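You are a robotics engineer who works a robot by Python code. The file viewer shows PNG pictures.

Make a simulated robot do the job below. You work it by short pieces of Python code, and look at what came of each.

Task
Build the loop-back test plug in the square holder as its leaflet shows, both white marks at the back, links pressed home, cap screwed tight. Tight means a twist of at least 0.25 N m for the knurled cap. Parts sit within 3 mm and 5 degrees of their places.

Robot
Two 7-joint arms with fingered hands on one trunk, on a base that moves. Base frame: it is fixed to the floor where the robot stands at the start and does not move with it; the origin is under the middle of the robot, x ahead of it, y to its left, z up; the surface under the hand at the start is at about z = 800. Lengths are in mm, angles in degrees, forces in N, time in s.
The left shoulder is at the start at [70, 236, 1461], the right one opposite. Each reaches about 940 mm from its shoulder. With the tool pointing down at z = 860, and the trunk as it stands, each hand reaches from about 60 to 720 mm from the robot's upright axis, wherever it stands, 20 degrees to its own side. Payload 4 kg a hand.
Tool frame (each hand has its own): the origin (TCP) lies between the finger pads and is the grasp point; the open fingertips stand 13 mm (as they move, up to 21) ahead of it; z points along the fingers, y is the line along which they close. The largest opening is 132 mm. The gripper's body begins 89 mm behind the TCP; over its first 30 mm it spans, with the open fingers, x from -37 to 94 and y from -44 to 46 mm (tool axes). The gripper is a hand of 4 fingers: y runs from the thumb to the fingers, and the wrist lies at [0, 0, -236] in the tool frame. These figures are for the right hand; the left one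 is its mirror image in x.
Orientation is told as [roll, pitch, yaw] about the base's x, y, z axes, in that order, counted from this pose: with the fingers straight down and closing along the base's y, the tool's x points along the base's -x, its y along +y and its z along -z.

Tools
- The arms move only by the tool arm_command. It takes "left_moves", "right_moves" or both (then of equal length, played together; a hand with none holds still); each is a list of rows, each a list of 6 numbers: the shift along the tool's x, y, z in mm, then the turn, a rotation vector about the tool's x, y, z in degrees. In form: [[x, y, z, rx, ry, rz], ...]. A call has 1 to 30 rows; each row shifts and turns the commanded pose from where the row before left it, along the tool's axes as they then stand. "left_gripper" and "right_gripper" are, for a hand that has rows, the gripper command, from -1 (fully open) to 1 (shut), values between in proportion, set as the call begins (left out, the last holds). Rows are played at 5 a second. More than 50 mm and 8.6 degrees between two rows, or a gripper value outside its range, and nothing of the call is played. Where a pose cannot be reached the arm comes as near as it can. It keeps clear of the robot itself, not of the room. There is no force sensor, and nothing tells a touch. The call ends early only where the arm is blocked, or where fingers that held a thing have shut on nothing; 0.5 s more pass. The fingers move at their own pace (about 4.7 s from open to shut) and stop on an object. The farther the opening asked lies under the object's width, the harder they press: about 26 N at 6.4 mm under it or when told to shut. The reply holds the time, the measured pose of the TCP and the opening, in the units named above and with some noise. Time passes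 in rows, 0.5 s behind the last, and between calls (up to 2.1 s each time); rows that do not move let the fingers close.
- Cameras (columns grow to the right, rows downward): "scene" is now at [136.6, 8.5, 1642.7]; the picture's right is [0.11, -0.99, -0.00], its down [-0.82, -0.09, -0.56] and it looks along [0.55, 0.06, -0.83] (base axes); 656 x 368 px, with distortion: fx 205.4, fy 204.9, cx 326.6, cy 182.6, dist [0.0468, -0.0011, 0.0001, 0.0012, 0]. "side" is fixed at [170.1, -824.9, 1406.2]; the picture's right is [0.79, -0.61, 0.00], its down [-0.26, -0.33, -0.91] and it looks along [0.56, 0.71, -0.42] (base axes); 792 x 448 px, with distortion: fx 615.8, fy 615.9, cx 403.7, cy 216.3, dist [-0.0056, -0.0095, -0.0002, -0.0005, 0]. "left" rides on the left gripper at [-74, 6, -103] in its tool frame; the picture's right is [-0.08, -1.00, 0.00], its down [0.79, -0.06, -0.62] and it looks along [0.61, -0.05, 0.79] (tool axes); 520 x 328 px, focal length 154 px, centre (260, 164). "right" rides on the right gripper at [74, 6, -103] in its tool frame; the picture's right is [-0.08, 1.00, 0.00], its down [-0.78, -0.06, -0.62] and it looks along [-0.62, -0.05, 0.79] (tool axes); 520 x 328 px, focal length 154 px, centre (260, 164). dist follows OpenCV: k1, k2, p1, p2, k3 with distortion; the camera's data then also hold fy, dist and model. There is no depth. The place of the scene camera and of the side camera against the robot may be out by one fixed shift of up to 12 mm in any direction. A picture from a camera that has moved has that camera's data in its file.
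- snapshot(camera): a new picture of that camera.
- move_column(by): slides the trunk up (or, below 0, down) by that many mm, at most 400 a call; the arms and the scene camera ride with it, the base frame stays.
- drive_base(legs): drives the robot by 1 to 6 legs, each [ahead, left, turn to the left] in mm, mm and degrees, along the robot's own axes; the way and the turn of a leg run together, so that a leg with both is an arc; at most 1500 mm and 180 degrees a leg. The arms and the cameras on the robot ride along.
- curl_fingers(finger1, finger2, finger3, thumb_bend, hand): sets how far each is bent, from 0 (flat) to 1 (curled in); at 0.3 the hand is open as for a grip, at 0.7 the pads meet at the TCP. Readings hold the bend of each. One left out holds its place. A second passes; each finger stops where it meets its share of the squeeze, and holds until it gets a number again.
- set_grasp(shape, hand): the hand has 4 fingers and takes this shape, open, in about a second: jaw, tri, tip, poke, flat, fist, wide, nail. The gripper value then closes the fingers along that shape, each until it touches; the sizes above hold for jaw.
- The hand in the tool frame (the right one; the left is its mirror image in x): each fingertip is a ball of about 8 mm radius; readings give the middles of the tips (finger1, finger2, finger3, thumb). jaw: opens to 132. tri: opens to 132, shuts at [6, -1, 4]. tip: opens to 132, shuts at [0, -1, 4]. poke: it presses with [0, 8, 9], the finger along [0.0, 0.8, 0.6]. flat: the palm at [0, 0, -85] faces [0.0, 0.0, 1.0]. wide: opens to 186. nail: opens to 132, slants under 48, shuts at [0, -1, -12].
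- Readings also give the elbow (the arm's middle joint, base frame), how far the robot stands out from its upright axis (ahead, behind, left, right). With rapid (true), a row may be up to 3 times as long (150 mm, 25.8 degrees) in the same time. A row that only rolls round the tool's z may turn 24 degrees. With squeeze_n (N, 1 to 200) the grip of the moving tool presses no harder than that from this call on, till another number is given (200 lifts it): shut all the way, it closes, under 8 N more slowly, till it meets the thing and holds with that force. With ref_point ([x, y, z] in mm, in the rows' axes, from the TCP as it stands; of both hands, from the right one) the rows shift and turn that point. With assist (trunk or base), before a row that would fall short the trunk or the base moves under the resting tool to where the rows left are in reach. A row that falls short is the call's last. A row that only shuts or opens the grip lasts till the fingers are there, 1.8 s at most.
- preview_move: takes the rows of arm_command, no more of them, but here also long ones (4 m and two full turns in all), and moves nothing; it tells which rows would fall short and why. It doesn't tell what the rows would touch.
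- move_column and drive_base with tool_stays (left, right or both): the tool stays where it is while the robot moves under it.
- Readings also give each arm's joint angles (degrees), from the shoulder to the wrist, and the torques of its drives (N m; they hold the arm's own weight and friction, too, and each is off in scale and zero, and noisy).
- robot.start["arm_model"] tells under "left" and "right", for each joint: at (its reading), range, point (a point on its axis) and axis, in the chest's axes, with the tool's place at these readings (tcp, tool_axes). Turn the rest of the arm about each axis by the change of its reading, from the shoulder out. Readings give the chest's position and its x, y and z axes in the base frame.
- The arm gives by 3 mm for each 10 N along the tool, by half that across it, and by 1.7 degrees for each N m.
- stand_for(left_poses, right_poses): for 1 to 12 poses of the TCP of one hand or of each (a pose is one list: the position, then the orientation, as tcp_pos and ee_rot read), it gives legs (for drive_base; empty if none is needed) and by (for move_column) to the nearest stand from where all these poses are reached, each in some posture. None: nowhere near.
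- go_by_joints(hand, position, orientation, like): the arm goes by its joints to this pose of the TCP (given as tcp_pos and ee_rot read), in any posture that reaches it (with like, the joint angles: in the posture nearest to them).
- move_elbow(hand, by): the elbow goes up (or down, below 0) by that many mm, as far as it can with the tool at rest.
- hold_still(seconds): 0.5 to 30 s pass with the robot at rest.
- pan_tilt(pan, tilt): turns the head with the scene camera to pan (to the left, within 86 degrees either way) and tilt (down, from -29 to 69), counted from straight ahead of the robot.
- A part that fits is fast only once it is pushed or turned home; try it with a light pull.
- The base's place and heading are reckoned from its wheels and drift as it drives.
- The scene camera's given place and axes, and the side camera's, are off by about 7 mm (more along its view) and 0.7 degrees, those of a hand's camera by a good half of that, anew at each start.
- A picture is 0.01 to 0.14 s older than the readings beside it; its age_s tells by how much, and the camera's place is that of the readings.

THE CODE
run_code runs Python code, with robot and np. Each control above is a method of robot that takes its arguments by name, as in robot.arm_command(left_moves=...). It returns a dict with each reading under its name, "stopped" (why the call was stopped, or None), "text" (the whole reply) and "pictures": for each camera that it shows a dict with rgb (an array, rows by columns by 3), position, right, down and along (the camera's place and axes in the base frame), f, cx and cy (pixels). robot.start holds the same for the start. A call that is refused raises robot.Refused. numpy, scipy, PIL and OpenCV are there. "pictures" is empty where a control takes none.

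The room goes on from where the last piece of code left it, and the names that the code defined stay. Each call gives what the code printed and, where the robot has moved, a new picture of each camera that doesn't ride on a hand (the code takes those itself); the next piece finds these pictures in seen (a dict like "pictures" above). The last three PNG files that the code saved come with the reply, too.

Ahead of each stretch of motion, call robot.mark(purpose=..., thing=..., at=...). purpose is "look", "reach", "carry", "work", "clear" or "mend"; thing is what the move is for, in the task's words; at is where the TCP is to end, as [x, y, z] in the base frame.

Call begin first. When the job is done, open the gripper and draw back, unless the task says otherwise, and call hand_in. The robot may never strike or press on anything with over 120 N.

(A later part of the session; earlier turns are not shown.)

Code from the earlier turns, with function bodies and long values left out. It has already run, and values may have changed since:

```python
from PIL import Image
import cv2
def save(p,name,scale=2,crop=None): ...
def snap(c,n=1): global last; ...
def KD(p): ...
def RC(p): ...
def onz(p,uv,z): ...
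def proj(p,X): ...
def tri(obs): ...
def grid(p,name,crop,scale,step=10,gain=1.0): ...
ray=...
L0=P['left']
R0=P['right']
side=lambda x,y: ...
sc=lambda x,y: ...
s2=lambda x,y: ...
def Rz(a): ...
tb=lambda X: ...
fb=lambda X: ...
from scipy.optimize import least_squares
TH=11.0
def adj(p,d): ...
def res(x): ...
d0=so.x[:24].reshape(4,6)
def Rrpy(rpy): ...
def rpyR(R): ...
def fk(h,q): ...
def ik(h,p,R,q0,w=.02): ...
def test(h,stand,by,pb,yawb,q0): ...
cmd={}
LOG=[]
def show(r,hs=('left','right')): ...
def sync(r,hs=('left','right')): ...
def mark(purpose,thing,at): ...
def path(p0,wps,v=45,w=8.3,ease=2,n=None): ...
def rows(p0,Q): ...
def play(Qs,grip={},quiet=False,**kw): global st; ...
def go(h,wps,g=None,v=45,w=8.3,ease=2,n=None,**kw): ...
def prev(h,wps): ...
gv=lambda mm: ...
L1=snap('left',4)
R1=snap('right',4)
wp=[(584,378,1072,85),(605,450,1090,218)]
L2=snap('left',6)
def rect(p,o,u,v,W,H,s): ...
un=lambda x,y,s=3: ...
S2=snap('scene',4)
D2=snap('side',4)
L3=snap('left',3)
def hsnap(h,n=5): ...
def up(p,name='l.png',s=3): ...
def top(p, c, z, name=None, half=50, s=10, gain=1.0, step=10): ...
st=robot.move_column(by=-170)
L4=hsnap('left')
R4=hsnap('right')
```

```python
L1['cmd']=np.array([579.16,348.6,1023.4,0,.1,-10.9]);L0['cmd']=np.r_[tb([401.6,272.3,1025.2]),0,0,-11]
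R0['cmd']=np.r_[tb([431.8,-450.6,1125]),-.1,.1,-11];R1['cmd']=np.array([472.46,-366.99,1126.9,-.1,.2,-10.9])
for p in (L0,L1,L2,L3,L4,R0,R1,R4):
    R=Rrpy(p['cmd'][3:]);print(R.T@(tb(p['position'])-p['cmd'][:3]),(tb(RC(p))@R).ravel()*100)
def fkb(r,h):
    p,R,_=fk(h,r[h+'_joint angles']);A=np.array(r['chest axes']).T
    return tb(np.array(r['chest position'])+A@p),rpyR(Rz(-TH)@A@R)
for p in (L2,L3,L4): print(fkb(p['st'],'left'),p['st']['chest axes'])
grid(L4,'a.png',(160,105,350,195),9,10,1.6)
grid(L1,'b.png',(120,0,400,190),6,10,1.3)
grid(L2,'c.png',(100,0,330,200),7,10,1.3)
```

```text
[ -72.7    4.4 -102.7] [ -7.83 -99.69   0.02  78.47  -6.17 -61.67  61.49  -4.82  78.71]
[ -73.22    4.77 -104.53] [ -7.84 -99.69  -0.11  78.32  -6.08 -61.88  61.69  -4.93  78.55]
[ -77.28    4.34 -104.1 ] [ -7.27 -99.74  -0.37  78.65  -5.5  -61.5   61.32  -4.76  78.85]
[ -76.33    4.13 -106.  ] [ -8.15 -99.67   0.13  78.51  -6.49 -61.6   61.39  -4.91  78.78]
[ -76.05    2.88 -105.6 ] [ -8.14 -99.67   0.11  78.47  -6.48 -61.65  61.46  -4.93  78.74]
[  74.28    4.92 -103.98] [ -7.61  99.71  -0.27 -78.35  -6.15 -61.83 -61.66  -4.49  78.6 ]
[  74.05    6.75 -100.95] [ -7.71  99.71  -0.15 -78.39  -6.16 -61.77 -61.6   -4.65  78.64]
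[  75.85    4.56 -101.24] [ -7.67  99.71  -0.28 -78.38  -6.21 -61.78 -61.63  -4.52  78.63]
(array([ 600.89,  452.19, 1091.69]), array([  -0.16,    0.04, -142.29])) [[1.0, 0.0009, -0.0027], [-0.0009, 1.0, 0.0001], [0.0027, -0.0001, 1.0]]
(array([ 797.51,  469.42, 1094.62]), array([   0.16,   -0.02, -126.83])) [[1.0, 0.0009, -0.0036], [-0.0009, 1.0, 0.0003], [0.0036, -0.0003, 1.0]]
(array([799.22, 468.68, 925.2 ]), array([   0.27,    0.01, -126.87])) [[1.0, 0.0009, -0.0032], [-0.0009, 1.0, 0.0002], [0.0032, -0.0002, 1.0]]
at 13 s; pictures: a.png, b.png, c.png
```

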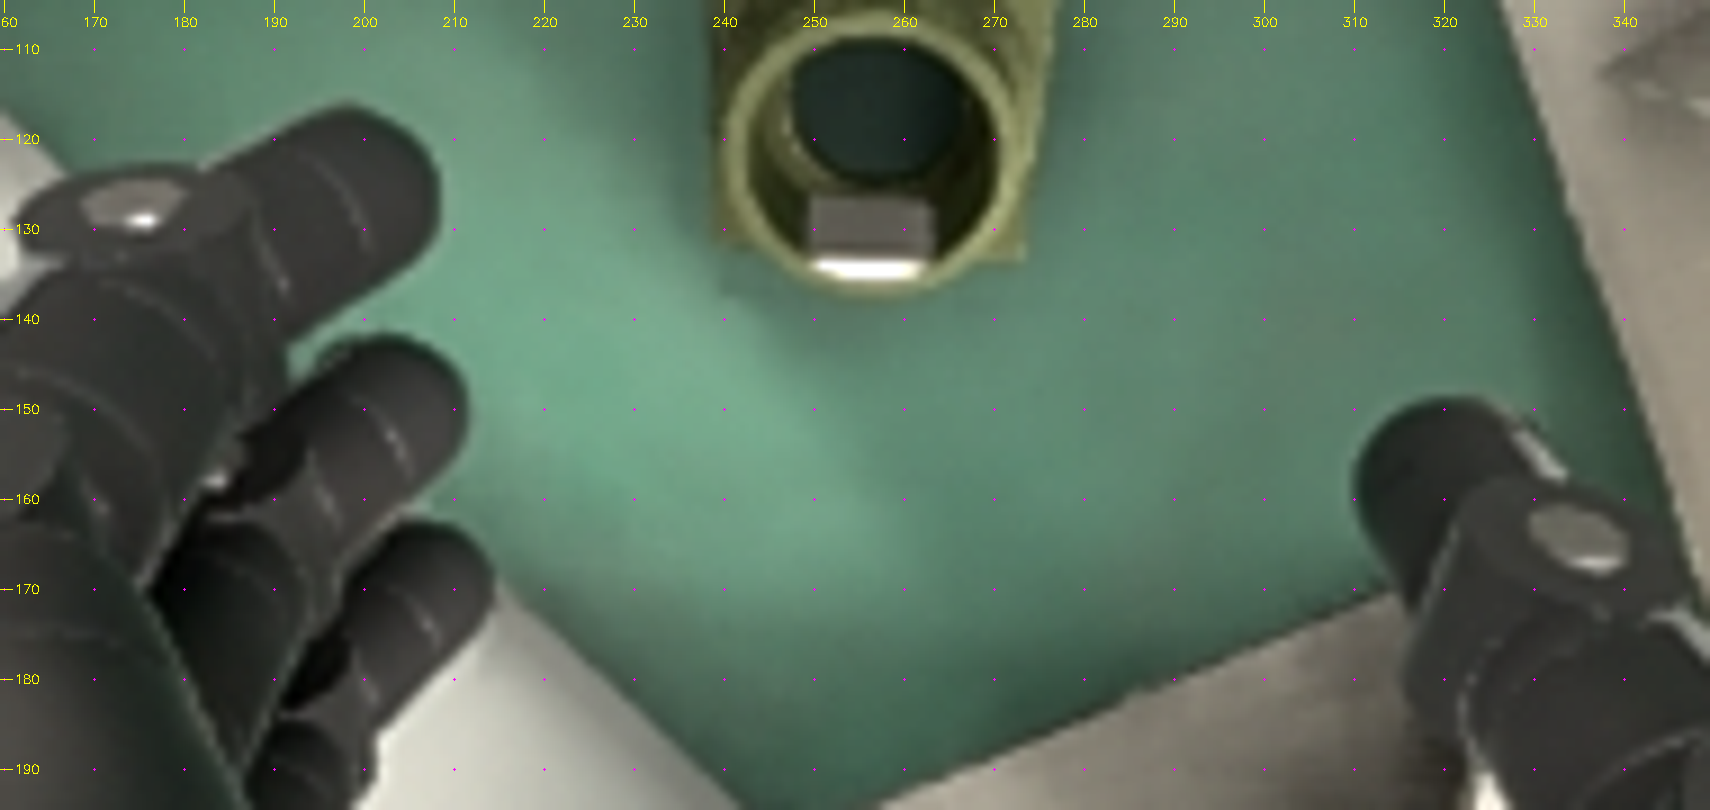

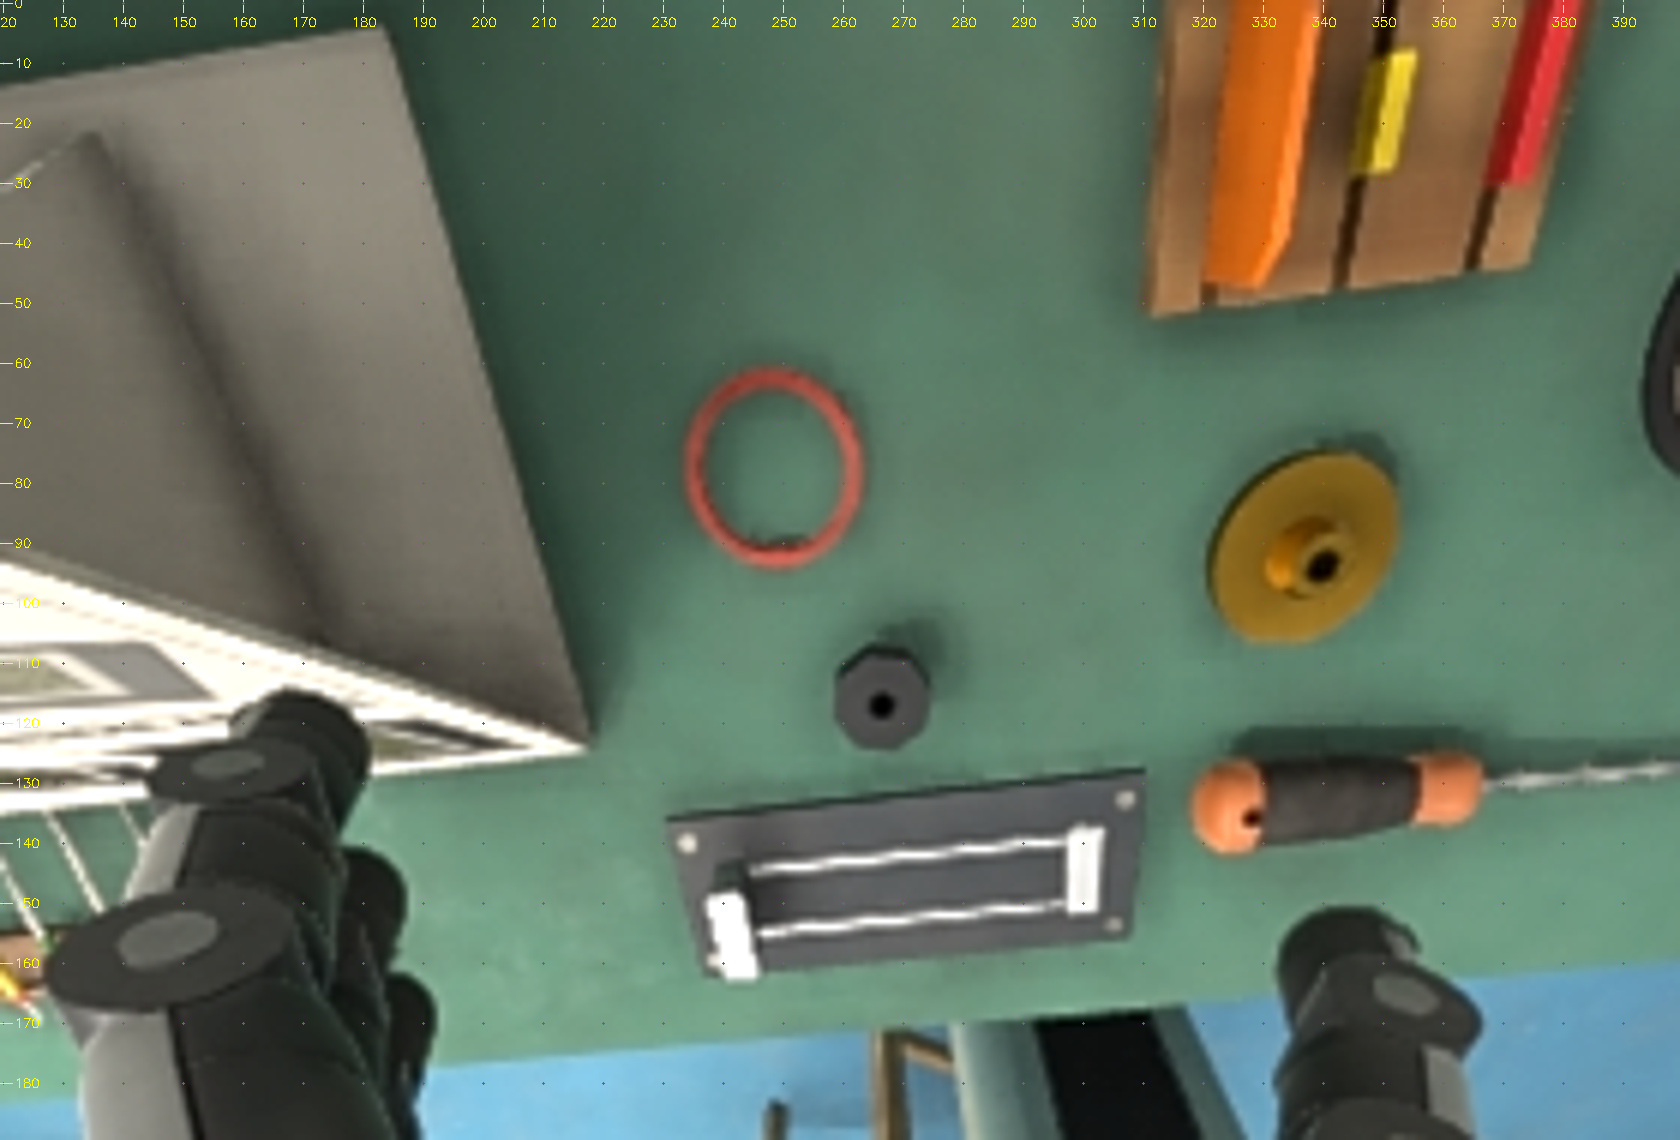

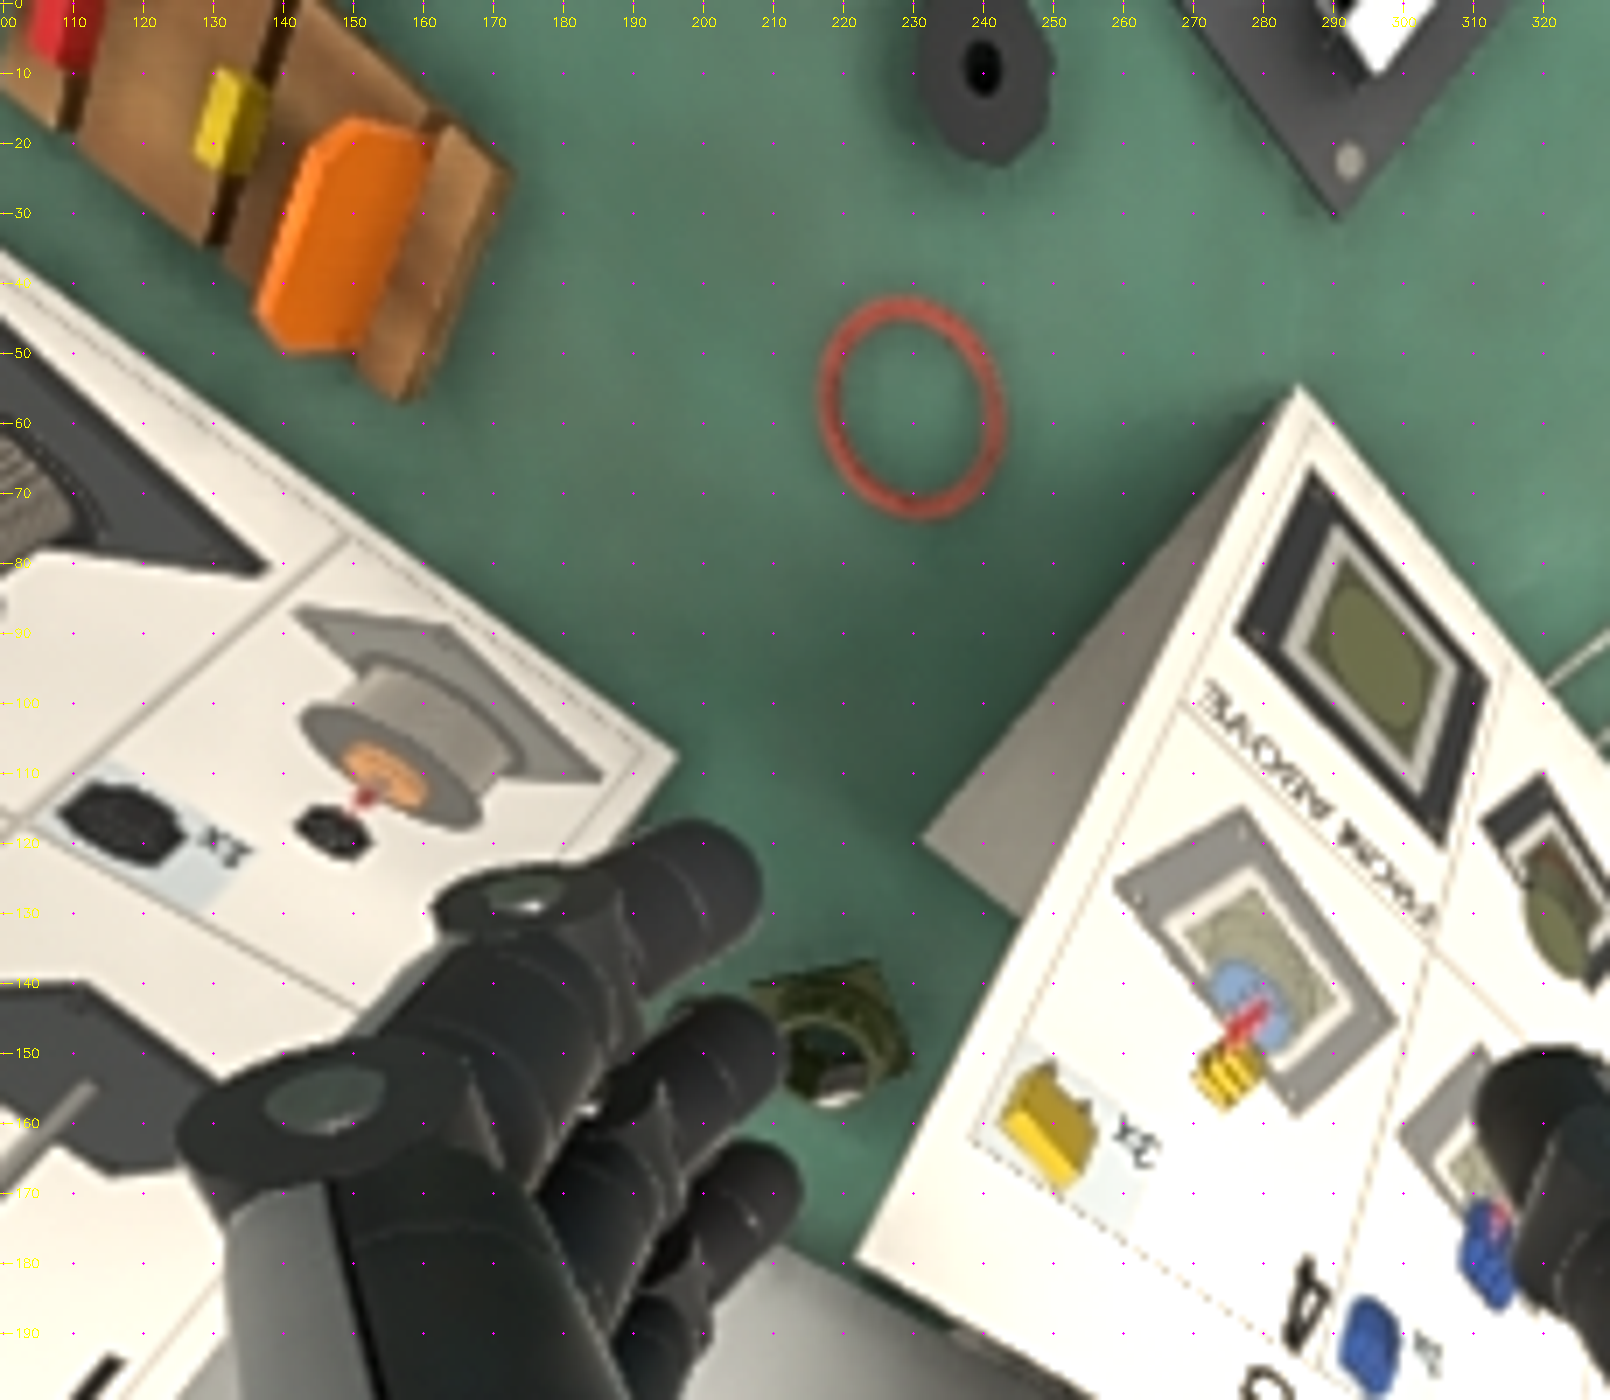

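```python
from scipy.ndimage import map_coordinates,gaussian_filter
def edges(img,uv,nrm,rng=2.5,sign=0):
    # img: HxW or HxWx3 float ; returns refined points and strength
    t=np.arange(-rng-.6,rng+.61,.1);pts=uv[:,None]+nrm[:,None]*t[None,:,None]
    if img.ndim==2: img=img[...,None]
    pr=np.stack([map_coordinates(img[...,c].astype(float),[pts[...,1],pts[...,0]],order=3,mode='nearest') for c in range(img.shape[2])],-1)
    g=pr[:,12:]-pr[:,:-12];tt=t[6:-6]
    g=np.linalg.norm(g,axis=-1) if sign==0 else sign*g.sum(-1)
    i=g.argmax(1);s=g.max(1);s[(i==0)|(i==len(tt)-1)]=0
    return uv+nrm*tt[i][:,None],s
def hp(p):
    q=dict(p);q['cx']=259.5;q['cy']=163.5;return q
def ortho(M):
    u,_,v=np.linalg.svd(np.array(M,float));return u@v
Mn={'left':ortho([[-.0783,-.9969,0],[.7843,-.0617,-.6172],[.6153,-.0484,.7868]]),'right':ortho([[-.0783,.9969,0],[-.7843,-.0617,-.6172],[-.6153,-.0484,.7868]])}
Tn={'left':np.array([-74.,5.8,-103]),'right':np.array([74.,5.8,-103])}
def toolcam(h,d): return adj(dict(position=Tn[h],right=Mn[h][0],down=Mn[h][1],along=Mn[h][2],f=153.7,cx=259.5,cy=163.5),d)
def circ_edges(p,c,r,a0,a1,rng=2.5):
    a=np.radians(np.linspace(a0,a1,14));n=np.c_[np.cos(a),np.sin(a)]
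    e,s=edges(p['rgb'],np.array(c)+r*n,n,rng,1);return e[s>25]
tipobs=[((-23,53.4,5.6),circ_edges(L4,(197.5,127),10.7,-110,40)),((0,53.4,5.6),circ_edges(L4,(202,151.2),9.6,-120,40)),((23,53.4,5.6),circ_edges(L4,(206,170.8),8.4,-120,40)),((0,-53.8,4.3),circ_edges(L4,(320,158.5),9.8,160,290)),
((-23,74,5.3),circ_edges(L0,(169.5,126),11.5,-70,20)),((0,74,5.3),circ_edges(L0,(177,150.5),10,-70,30)),((23,74,5.3),circ_edges(L0,(183.5,170.3),8.8,-60,30)),((0,-75.6,4.4),circ_edges(L0,(342.7,160.7),10.2,170,280))]
def tipres(cam,c,e):
    d=ray(cam,e);v=np.array(c)-cam['position'];return np.linalg.norm(np.cross(d,v),axis=1)
c0=toolcam('left',np.zeros(6))
for c,e in tipobs: print(proj(c0,c),tipres(c0,c,e))
def ringc(p,c):
    im=p['rgb'].astype(float);m=np.clip(im[...,0]-im[...,1]+5,0,None);y,x=np.mgrid[:m.shape[0],:m.shape[1]];m=m*(np.hypot(x-c[0],y-c[1])<22)
    X=onz(hp(p),np.c_[x[m>8],y[m>8]],800)[:,:2];w=m[m>8]**.5
    s=least_squares(lambda q:w*(np.linalg.norm(X-q[:2],axis=1)-q[2]),np.r_[X.mean(0),25]);print('ring',s.x);return proj(hp(p),[*s.x[:2],800])
V={'1':L1,'2':L2,'3':L3,'4':L4}
obs1={'ring':{'1':ringc(L1,(248,77)),'2':ringc(L2,(230,58))},
'nut':{'1':(266.4,117),'2':(240,9.3)},'screw':{'1':(234,140),'2':(292.2,22.6)},
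'corner':{'1':(230.5,136),'2':(290.7,31)},
'rack':{'1':(311.3,52.7),'2':(173,24.8)},
'plugBack':{'1':(183.7,4),'2':(231,119.3),'3':un(689,822),'4':un(626,799)},
'derBL':{'2':(196.5,107.8),'3':un(795,929)},
'derTL':{'2':un(1253,300),'3':un(1245,660)},
'plugTR':{'2':(221.6,179),'3':un(338,878)},
'derBack':{'3':un(1001,745),'4':un(1132,680)},
'nineBack':{'3':un(806,515),'4':un(816,389)},
'gusset':{'1':(134.5,21),'3':un(630,720),'4':un(546,643)},
'sh1':{'2':(224,136.7),'3':un(746,752),'4':un(726,688)},
'sh2':{'2':(206.5,140.5),'3':un(820,756),'4':un(845,695)},
}
def calib(V,obs,tipobs,h,sp=.6,sr=.1):
    ns=list(obs);vk=list(V);nv=len(vk)
    X0=np.array([tri([(hp(V[c]),uv) for c,uv in obs[n].items()])[0] for n in ns])
    def f(x):
        d=x[:6];e=x[7:7+6*nv].reshape(nv,6);X=x[7+6*nv:].reshape(-1,3)
        cs={c:adj(hp(V[c]),d+e[i]) for i,c in enumerate(vk)}
        r=[d/[2.5,2.5,3.5,.35,.35,.35],[(x[6]-8)/.3],(e/([sp]*3+[sr]*3)).ravel()]
        for i,n in enumerate(ns):
            for c,uv in obs[n].items(): r.append((proj(cs[c],X[i])-uv)/.35)
        tc=toolcam(h,d)
        for c,ed in tipobs: r.append((tipres(tc,c,ed)-x[6])/1.0)
        return np.concatenate(r)
    s=least_squares(f,np.r_[np.zeros(6),8,np.zeros(6*nv),X0.ravel()],loss='soft_l1')
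    sd=np.sqrt(np.diag(np.linalg.inv(s.jac.T@s.jac)))
    print('d',s.x[:7],'sd',sd[:7],'cost',s.cost);print(s.x[7:7+6*nv].reshape(nv,6))
    X=s.x[7+6*nv:].reshape(-1,3)
    for n,x in zip(ns,X): print(n,tb(x))
    return s.x[:6]
dl={'left':calib(V,obs1,tipobs,'left')}
for c,e in tipobs: print(tipres(toolcam('left',dl['left']),c,e))
_=calib(V,obs1,[],'left')
```

```text
[190.45 123.29] [ 5.12  6.44  7.73  8.71  9.52 10.4  11.3  12.02 12.55 12.75 12.98 13.25 12.92 12.71]
[195.89 149.26] [ 5.88  6.79  7.69  8.78  9.62 10.5  11.26 11.99 12.44 12.53 12.59 12.6  12.34 11.88]
[200.26 170.08] [ 5.97  7.33  8.49  9.33 10.24 11.04 11.65 12.15 12.62 12.61 12.76 12.13 11.94 11.52]
[321.54 158.28] [9.58 9.57 9.64 9.62 9.43 9.22 9.08 8.99 8.79 8.64 8.62 8.47 8.29 8.32]
[161.84 121.38] [ 9.15  9.68 10.17 10.67 11.2  11.43 11.87 12.28 12.73 12.87 12.98 13.13 13.26 13.16]
[170.51 147.81] [ 9.67 10.03 10.64 11.13 11.5  11.98 12.2  12.53 12.6  12.71 12.86 12.9  12.9  13.1 ]
[177.45 168.96] [10.81 11.18 11.43 11.81 12.17 12.24 12.46 12.56 12.54 12.66 12.57 12.45 12.65 12.8 ]
[345.95 159.8 ] [10.87 10.79 10.53 10.6  10.41 10.2  10.06  9.72  9.52  9.28  8.92  8.77  8.4   8.07]
ring [520.03 473.65  25.19]
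ring [524.74 479.07  25.15]
d [-1.65 -1.06 -8.28 -0.28  0.08  0.17  8.32] sd [0.6  0.48 0.71 0.17 0.2  0.12 0.25] cost 25.464996470949455
[[-0.66 -0.03  0.27 -0.02 -0.04 -0.09]
 [ 0.46  0.77 -0.18 -0.    0.02 -0.07]
 [-0.21 -0.55 -0.02 -0.02 -0.   -0.01]
 [-0.51 -0.31 -0.26  0.04 -0.04 -0.01]]
ring [604.65 367.37 802.89]
nut [531.06 339.84 818.08]
screw [478.68 422.43 807.75]
corner [487.79 429.86 802.82]
rack [632.51 256.68 808.19]
plugBack [713.81 449.03 802.05]
derBL [746.68 363.77 805.25]
derTL [ 898.29  363.13 1064.11]
plugTR [ 671.25  448.94 1064.68]
derBack [940.56 363.62 795.7 ]
nineBack [935.42 626.09 798.32]
gusset [704.03 532.49 804.71]
sh1 [769.56 464.89 804.29]
sh2 [815.78 433.03 800.99]
[7.2  7.7  8.21 8.38 8.43 8.65 8.96 9.13 9.17 8.94 8.86 8.94 8.52 8.36]
[8.14 8.03 8.   8.3  8.38 8.6  8.77 9.   9.04 8.81 8.68 8.65 8.46 8.19]
[6.81 7.42 7.84 7.95 8.23 8.5  8.65 8.79 9.03 8.89 9.03 8.49 8.5  8.36]
[8.31 8.3  8.44 8.54 8.5  8.48 8.57 8.74 8.81 8.93 9.2  9.33 9.42 9.74]
[8.   8.02 8.02 8.06 8.17 7.94 8.01 8.07 8.22 8.08 7.97 7.96 8.01 7.88]
[8.07 7.85 7.98 8.   7.94 8.05 7.93 8.   7.87 7.86 7.98 8.06 8.18 8.57]
[7.88 7.87 7.77 7.87 7.98 7.85 7.92 7.94 7.89 8.04 8.03 8.03 8.4  8.78]
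[8.62 8.51 8.28 8.45 8.41 8.4  8.51 8.44 8.55 8.64 8.61 8.82 8.81 8.86]
d [-1.33 -3.13 -5.7  -0.25  0.18 -0.24  8.  ] sd [1.42 4.21 5.56 0.25 0.23 0.23 0.3 ] cost 11.577021906202557
[[-0.08 -0.23  0.26  0.    0.01 -0.01]
 [ 0.16  0.32 -0.24 -0.   -0.   -0.03]
 [ 0.15 -0.13  0.1  -0.03  0.04  0.02]
 [-0.33 -0.05 -0.22  0.01 -0.03  0.01]]
ring [605.03 366.53 800.06]
nut [531.66 338.57 814.91]
screw [478.91 420.72 804.79]
corner [487.97 428.19 799.91]
rack [633.54 256.07 805.45]
plugBack [713.66 448.87 798.71]
derBL [747.2  363.76 801.94]
derTL [ 898.47  364.55 1061.16]
plugTR [ 670.68  448.9  1061.25]
derBack [941.1  364.91 792.89]
nineBack [934.14 627.38 795.15]
gusset [703.35 532.33 801.34]
sh1 [769.34 465.04 801.09]
sh2 [815.8  433.5  797.81]
at 13 s; pictures: none, as the robot has not moved
```

```python
def cal(p,h=None): return adj(hp(p),dl[h or p.get('h','left')])
def circle(c,r,a0=0,a1=360,n=36):
    a=np.radians(np.linspace(a0,a1,n));return np.c_[c[0]+r*np.cos(a),c[1]+r*np.sin(a),np.full(n,c[2])]
def seg(a,b,t0=0,t1=1,n=8): return np.array(a)+np.linspace(t0,t1,n)[:,None]*(np.array(b)-np.array(a))
def pj(p,X): return proj(p,fb(X)).reshape(-1,2)
def overlay(p,curves,pad=12,size=600,gain=1.5,pts=None,flip=None):
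    U=[pj(p,c) for c in curves];A=np.vstack(U);m=(A.min(0)+A.max(0))/2;hw=int(np.ptp(A,axis=0).max()/2+pad)
    x0,y0=int(m[0]-hw),int(m[1]-hw);s=size/(2*hw)
    im=np.array(Image.fromarray(np.clip(p['rgb']*float(gain),0,255).astype(np.uint8)).crop((x0,y0,x0+2*hw,y0+2*hw)).resize((size,size),Image.BICUBIC))
    T=lambda u:(((u-[x0,y0]+.5)*s-.5)*16).round().astype(np.int32)
    for u in U: cv2.polylines(im,[T(u)],False,(255,0,255),1,cv2.LINE_AA,4)
    if pts is not None:
        for q in T(pts): cv2.circle(im,tuple(int(k) for k in q),24,(0,255,255),-1,cv2.LINE_AA,4)
    if flip if flip is not None else p['f']<160: im=im[::-1,::-1]
    return np.ascontiguousarray(im)
def fit(views,model,x0,sig,its=(2.5,1.5,1.2),thr=8,name='a.png',gain=1.5,size=600,pr=True):
    # model(x,k) -> list of (curve, weight vector on rgb or None)
    x0=np.array(x0,float);x=x0.copy();sig=np.array(sig,float)
    for rg in its:
        M=[]
        for k,p in enumerate(views):
            m=[]
            for c in model(x,k):
                u=pj(p,c);t=np.gradient(u,axis=0);n=np.c_[t[:,1],-t[:,0]];n/=np.linalg.norm(n,axis=1)[:,None]
                a=np.floor(u.min(0)-10).astype(int).clip(0);b=np.ceil(u.max(0)+10).astype(int)
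                e,s=edges(p.get('feat',p['rgb'])[a[1]:b[1],a[0]:b[0]],u-a,n,rg);m.append((e+a,n,(s>thr)*1.))
            M.append(m)
        def f(x):
            r=[(x-x0)/sig]
            for k,p in enumerate(views):
                for c,(e,n,w) in zip(model(x,k),M[k]): r.append(w*((pj(p,c)-e)*n).sum(1)/.3)
            return np.concatenate(r)
        s=least_squares(f,x,loss='cauchy',x_scale=np.minimum(sig,1));x=s.x
    if pr: print('fit',x,'rms px %.2f'%(.3*np.sqrt(np.mean(s.fun[len(x):]**2))))
    if name: Image.fromarray(np.hstack([overlay(p,model(x,k),size=size,gain=gain,pts=np.vstack([e[w>0] for e,n,w in M[k]])) for k,p in enumerate(views)])).save(name)
    return x
def loc(c,yaw,P): return np.array(P,float)@Rz(yaw).T+np.array(c,float)
def shellm(x,k):
    cx,cy,zf,yaw,a,h,ro,ri=x;T=lambda P:loc((cx,cy,zf),yaw,P);a=a/2
    return [T(circle((0,0,h),ro,20,340)),T(circle((0,0,h),ri,35,325)),T(seg((-a,-a,0),(-a,a,0),.05,.95,12)),T(seg((-a,-a,0),(a,-a,0),.05,.95,12)),T(seg((-a,a,0),(a,a,0),.05,.95,12)),T(seg((a,-a,0),(a,a,0),.02,.08,3)),T(seg((a,-a,0),(a,a,0),.92,.98,3))]
xs=fit([cal(L3),cal(L4)],shellm,[809,472,803,54.5,56,24,23,19.5],[5,5,1,5,3,5,3,3],gain=2,size=800)
```

```text
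fit [809.06 473.17 800.47  54.21  57.03  24.58  19.87  19.86] rms px 0.36
at 13 s; pictures: a.png
```

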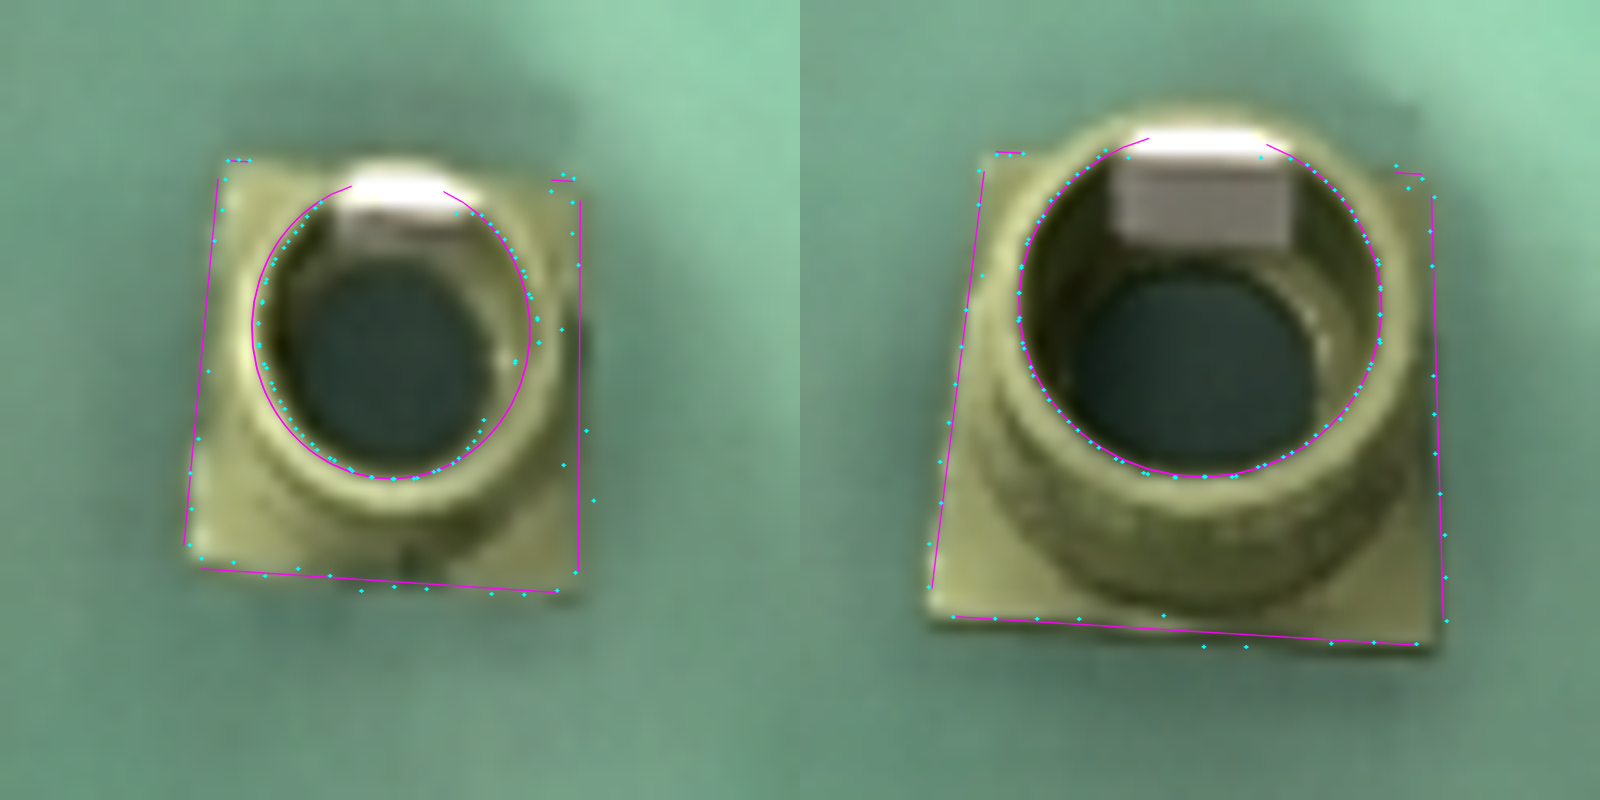

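```python
def tcpcam(p):
    h=p.get('h','left');R=tb(ortho(RC(p))).T@Mn[h]
    e=rpyR(R);e[2]+=360*np.round((p['cmd'][5]-e[2])/360)
    return np.r_[tb(p['position'])-R@Tn[h],e]
off=lambda p:tcpcam(p)-p['cmd']
for p in (L2,L3,L4):print(off(p))
tg=np.array([808.8,472.8,823,0,0,234.2]);tg[:3]-=off(L4)[:3]
prev('left',[tg])
mark('reach','shell of the plug',tg)
go('left',[np.r_[tg[:2],860,tg[3:]],tg],g=gv(72),v=25)
L5=hsnap('left');print(off(L5));up(L5)
xs5=fit([cal(L4),cal(L5)],shellm,[808.7,472.5,803,54.2,56,24,22.7,19.6],[5,5,2,5,3,5,.1,1],gain=2,size=800,its=(1.5,1,1))
```

```text
[-3.66 -1.09  0.9  -0.2  -0.18 -0.33]
[-2.9  -0.95  2.88  0.08 -0.09  0.18]
[-3.71  0.09  2.53  0.07 -0.05  0.17]
5 every row is in reach
left fingertips at the last pose, as now bent (base frame): [[745.0, 576.0, 817.0], [754.0, 597.0, 817.0], [764.0, 618.0, 817.0], [657.0, 642.0, 819.0]]
t 15.3 stopped: None base [99.7, 179.6, -0.0] chest [105.8, 178.1, 1291.4]
left tcp(bench) [812.31 474.22 824.1 ] [  -0.1   -0.2 -126.1] cmd [812.51 472.71 820.47   0.     0.   234.2 ] gap 71.6 
   q [86.1, 42.6, -117.4, 57.9, -62.4, 12.9, 84.1] tau [19.26, 2.56, 4.31, -2.41, 0.05, 0.06, -0.04] elbow [ 556.  530. 1257.] 
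   tips [[-22.8, 42.4, 6.4], [0.0, 42.4, 5.8], [22.2, 42.8, 5.6], [-0.4, -45.2, 3.4]] [0.48, 0.48, 0.48, 0.48]
[-2.21 -0.61  2.8  -0.15 -0.2  -0.37]
fit [809.34 473.35 798.95  53.83  56.95  25.7   23.32  19.93] rms px 0.34
at 15 s; pictures: scene, side, l.png, a.png
```

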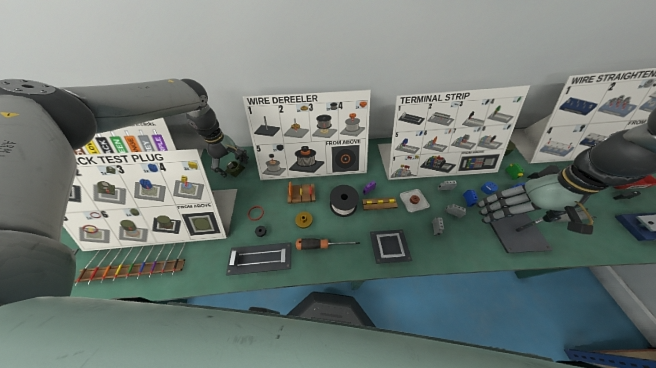

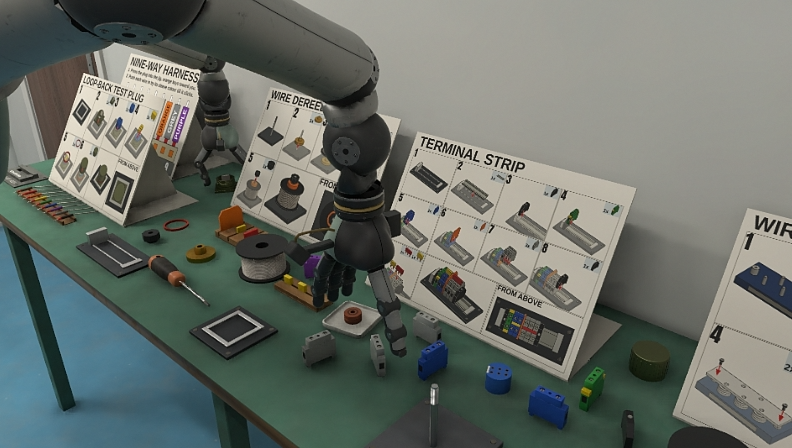

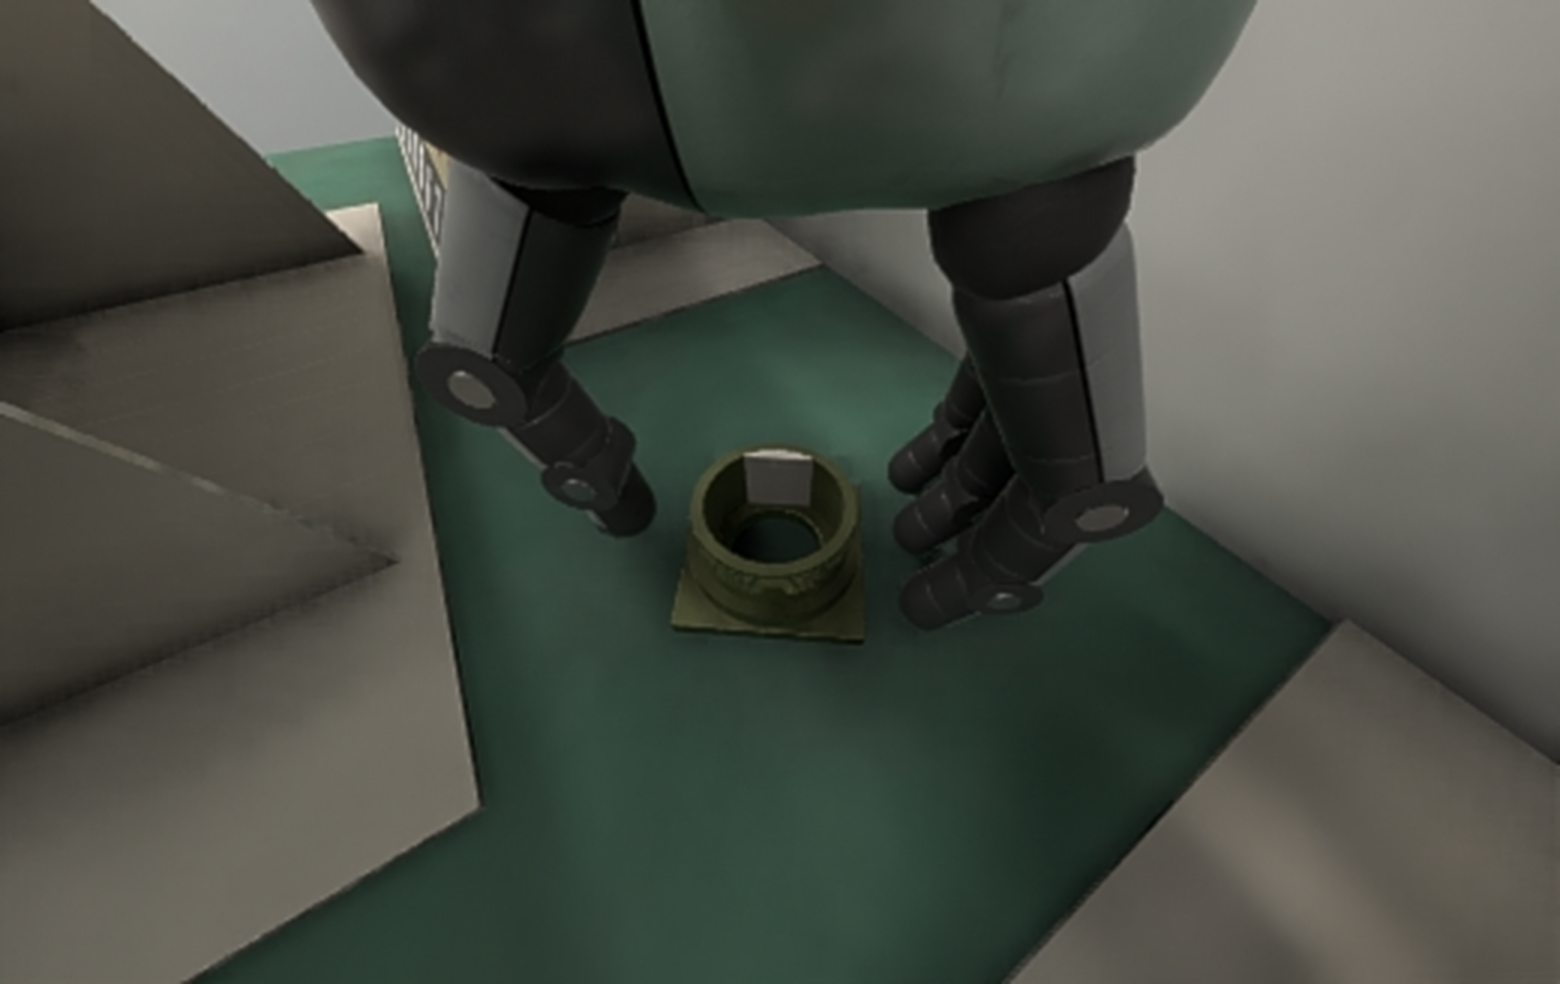

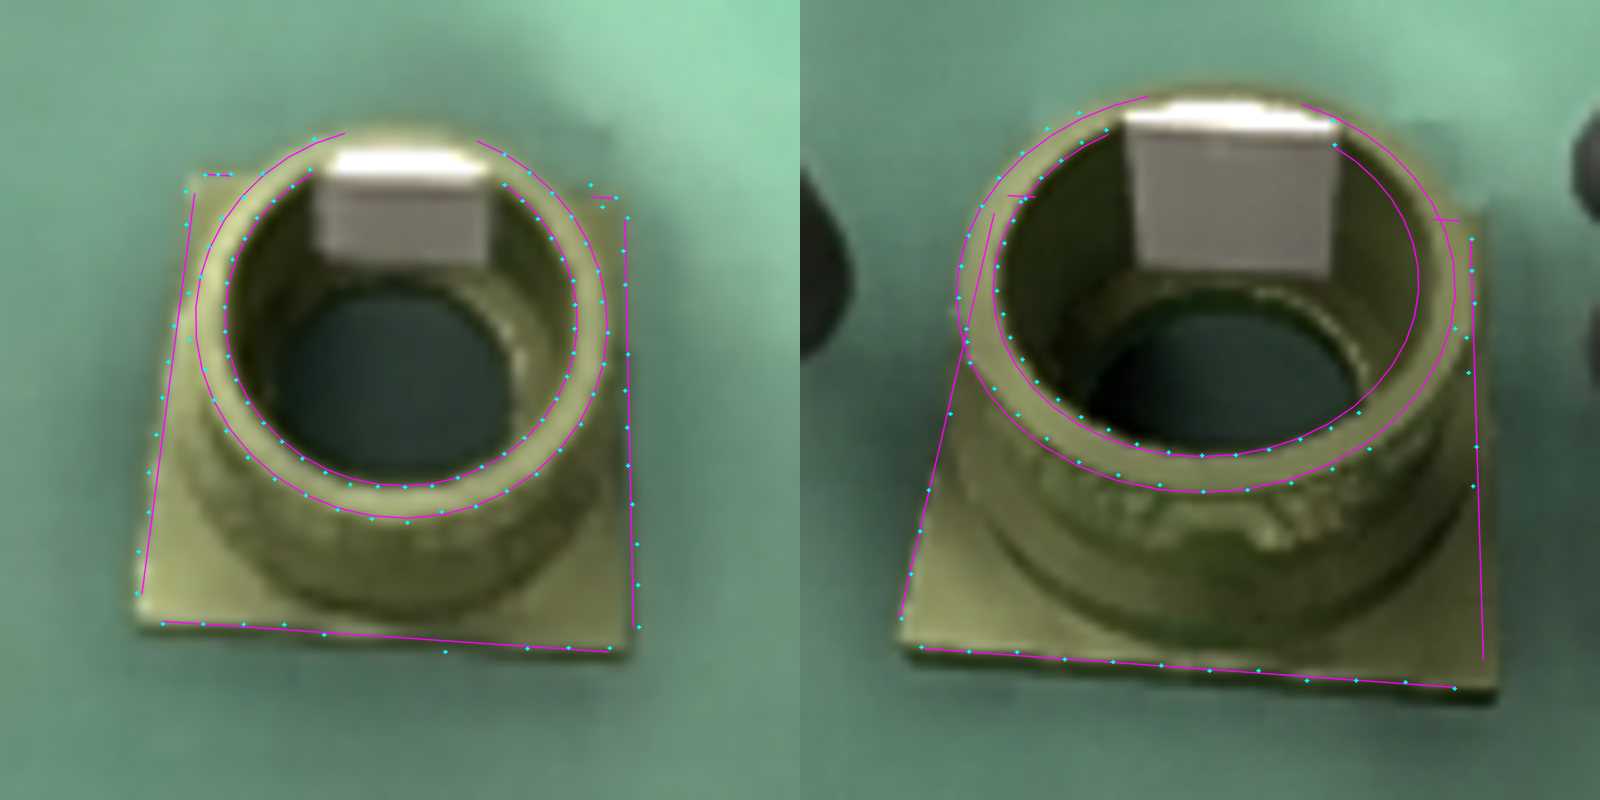

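```python
def shell1(x,far=True):
    cx,cy,zr,yaw,a,h,ro,ri=x[:8];T=lambda P:loc((cx,cy,zr),yaw,P);a=a/2;e=.95 if far else .35
    return [T(circle((0,0,0),ro,20,340)),T(circle((0,0,0),ri,35,325)),T(seg((-a,-a,-h),(-a,a,-h),.05,.95,14)),T(seg((-a,-a,-h),(a,-a,-h),.05,.95,12)),T(seg((-a,a,-h),(a,a,-h),.05,e,10))]
def m2(x,k):
    y=x[:8].copy();y[:3]+=x[8+3*k:11+3*k];return shell1(y,k<2)
x=fit([cal(L3),cal(L4),cal(L5)],m2,[809.5,473,824,54,57.5,24.5,23.5,20]+[0]*6+[.6,-.4,0],[5,5,5,5,3,5,1,1]+[.7]*9,gain=2,size=600,its=(1.2,1,1,1))
x=fit([cal(L3),cal(L4),cal(L5)],m2,np.r_[x[:8],[0]*9],[5,5,5,5,3,5,1,1]+[.7]*9,gain=2,size=600,its=(1.2,1,1,1))
print(tcpcam(L5),x[:3]+x[14:17])
```

```text
fit [808.2  471.35 829.69  53.77  55.97  24.4   22.87  19.52   0.83   0.04   0.01  -0.27   0.32  -0.22   0.46  -1.36   0.27] rms px 0.25
fit [808.55 471.26 830.04  53.78  55.87  24.29  22.82  19.48   0.44   0.04   0.06  -0.71   0.28  -0.19   0.04  -1.4    0.13] rms px 0.25
[810.3  472.1  823.26  -0.15  -0.2  233.83] [808.59 469.86 830.17]
at 15 s; pictures: a.png
```

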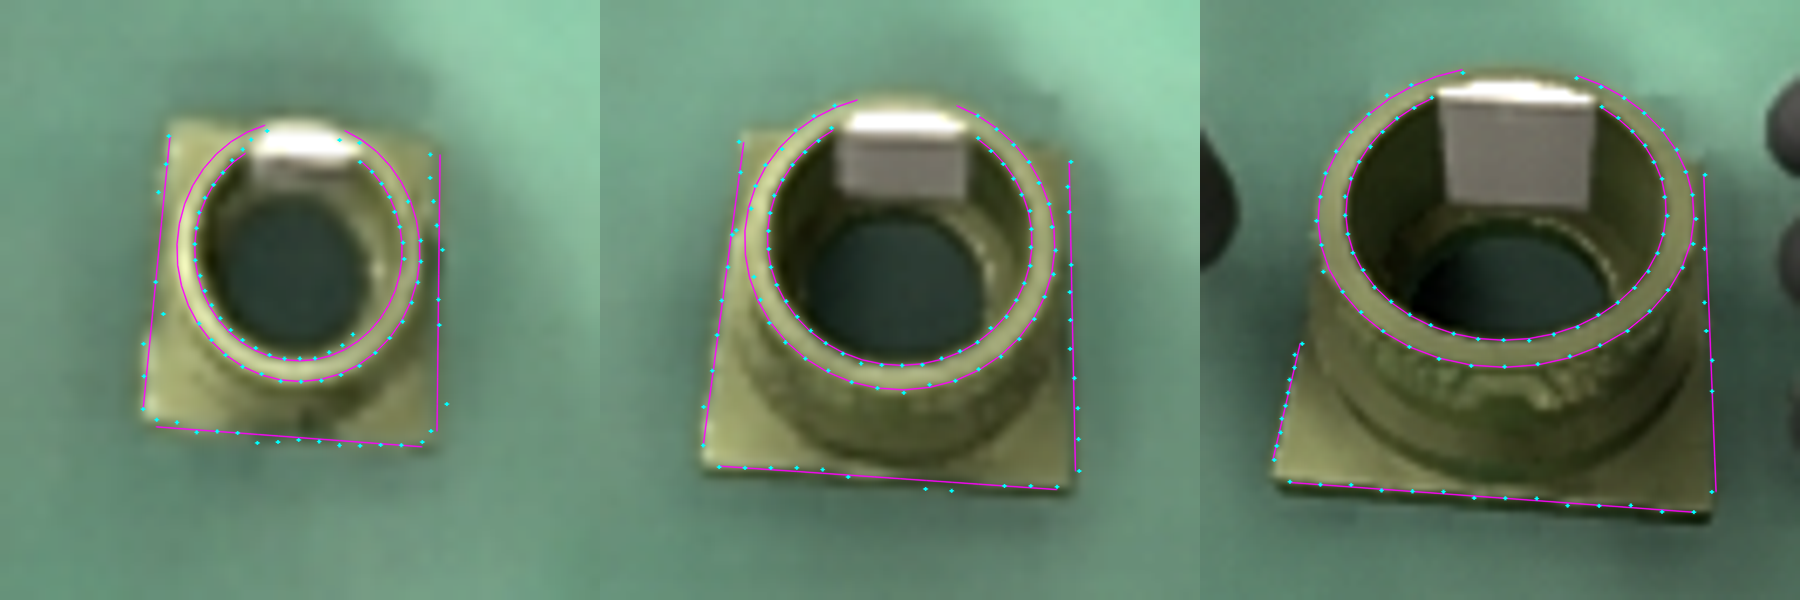

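```python
tg=cmd['left']+[-1.2,-2.5,1,0,0,0]
mark('reach','shell of the plug',tg)
Q=np.r_[path(cmd['left'],[tg],n=2),[tg]*6]
play({'left':Q},{'left':1},squeeze_n=15)
L6=hsnap('left');up(L6);print(off(L6))
```

```text
t 17.4 stopped: None base [99.8, 179.6, -0.0] chest [105.9, 177.9, 1291.4]
left tcp(bench) [812.76 469.75 825.9 ] [   0.    -0.1 -126.1] cmd [811.31 470.21 821.47   0.     0.   234.2 ] gap 35.6 
   q [86.3, 42.7, -117.1, 58.7, -62.6, 12.5, 84.6] tau [18.34, 3.32, 4.08, -1.92, -0.49, -0.03, 0.02] elbow [ 554.  534. 1258.] 
   tips [[-23.0, 17.7, 5.3], [-0.3, 28.9, 6.3], [22.3, 19.0, 6.6], [0.3, -33.9, 4.5]] [0.64, 0.57, 0.63, 0.56]
[-1.11 -0.8   4.61 -0.06 -0.02 -0.32]
at 17 s; pictures: scene, side, l.png
```

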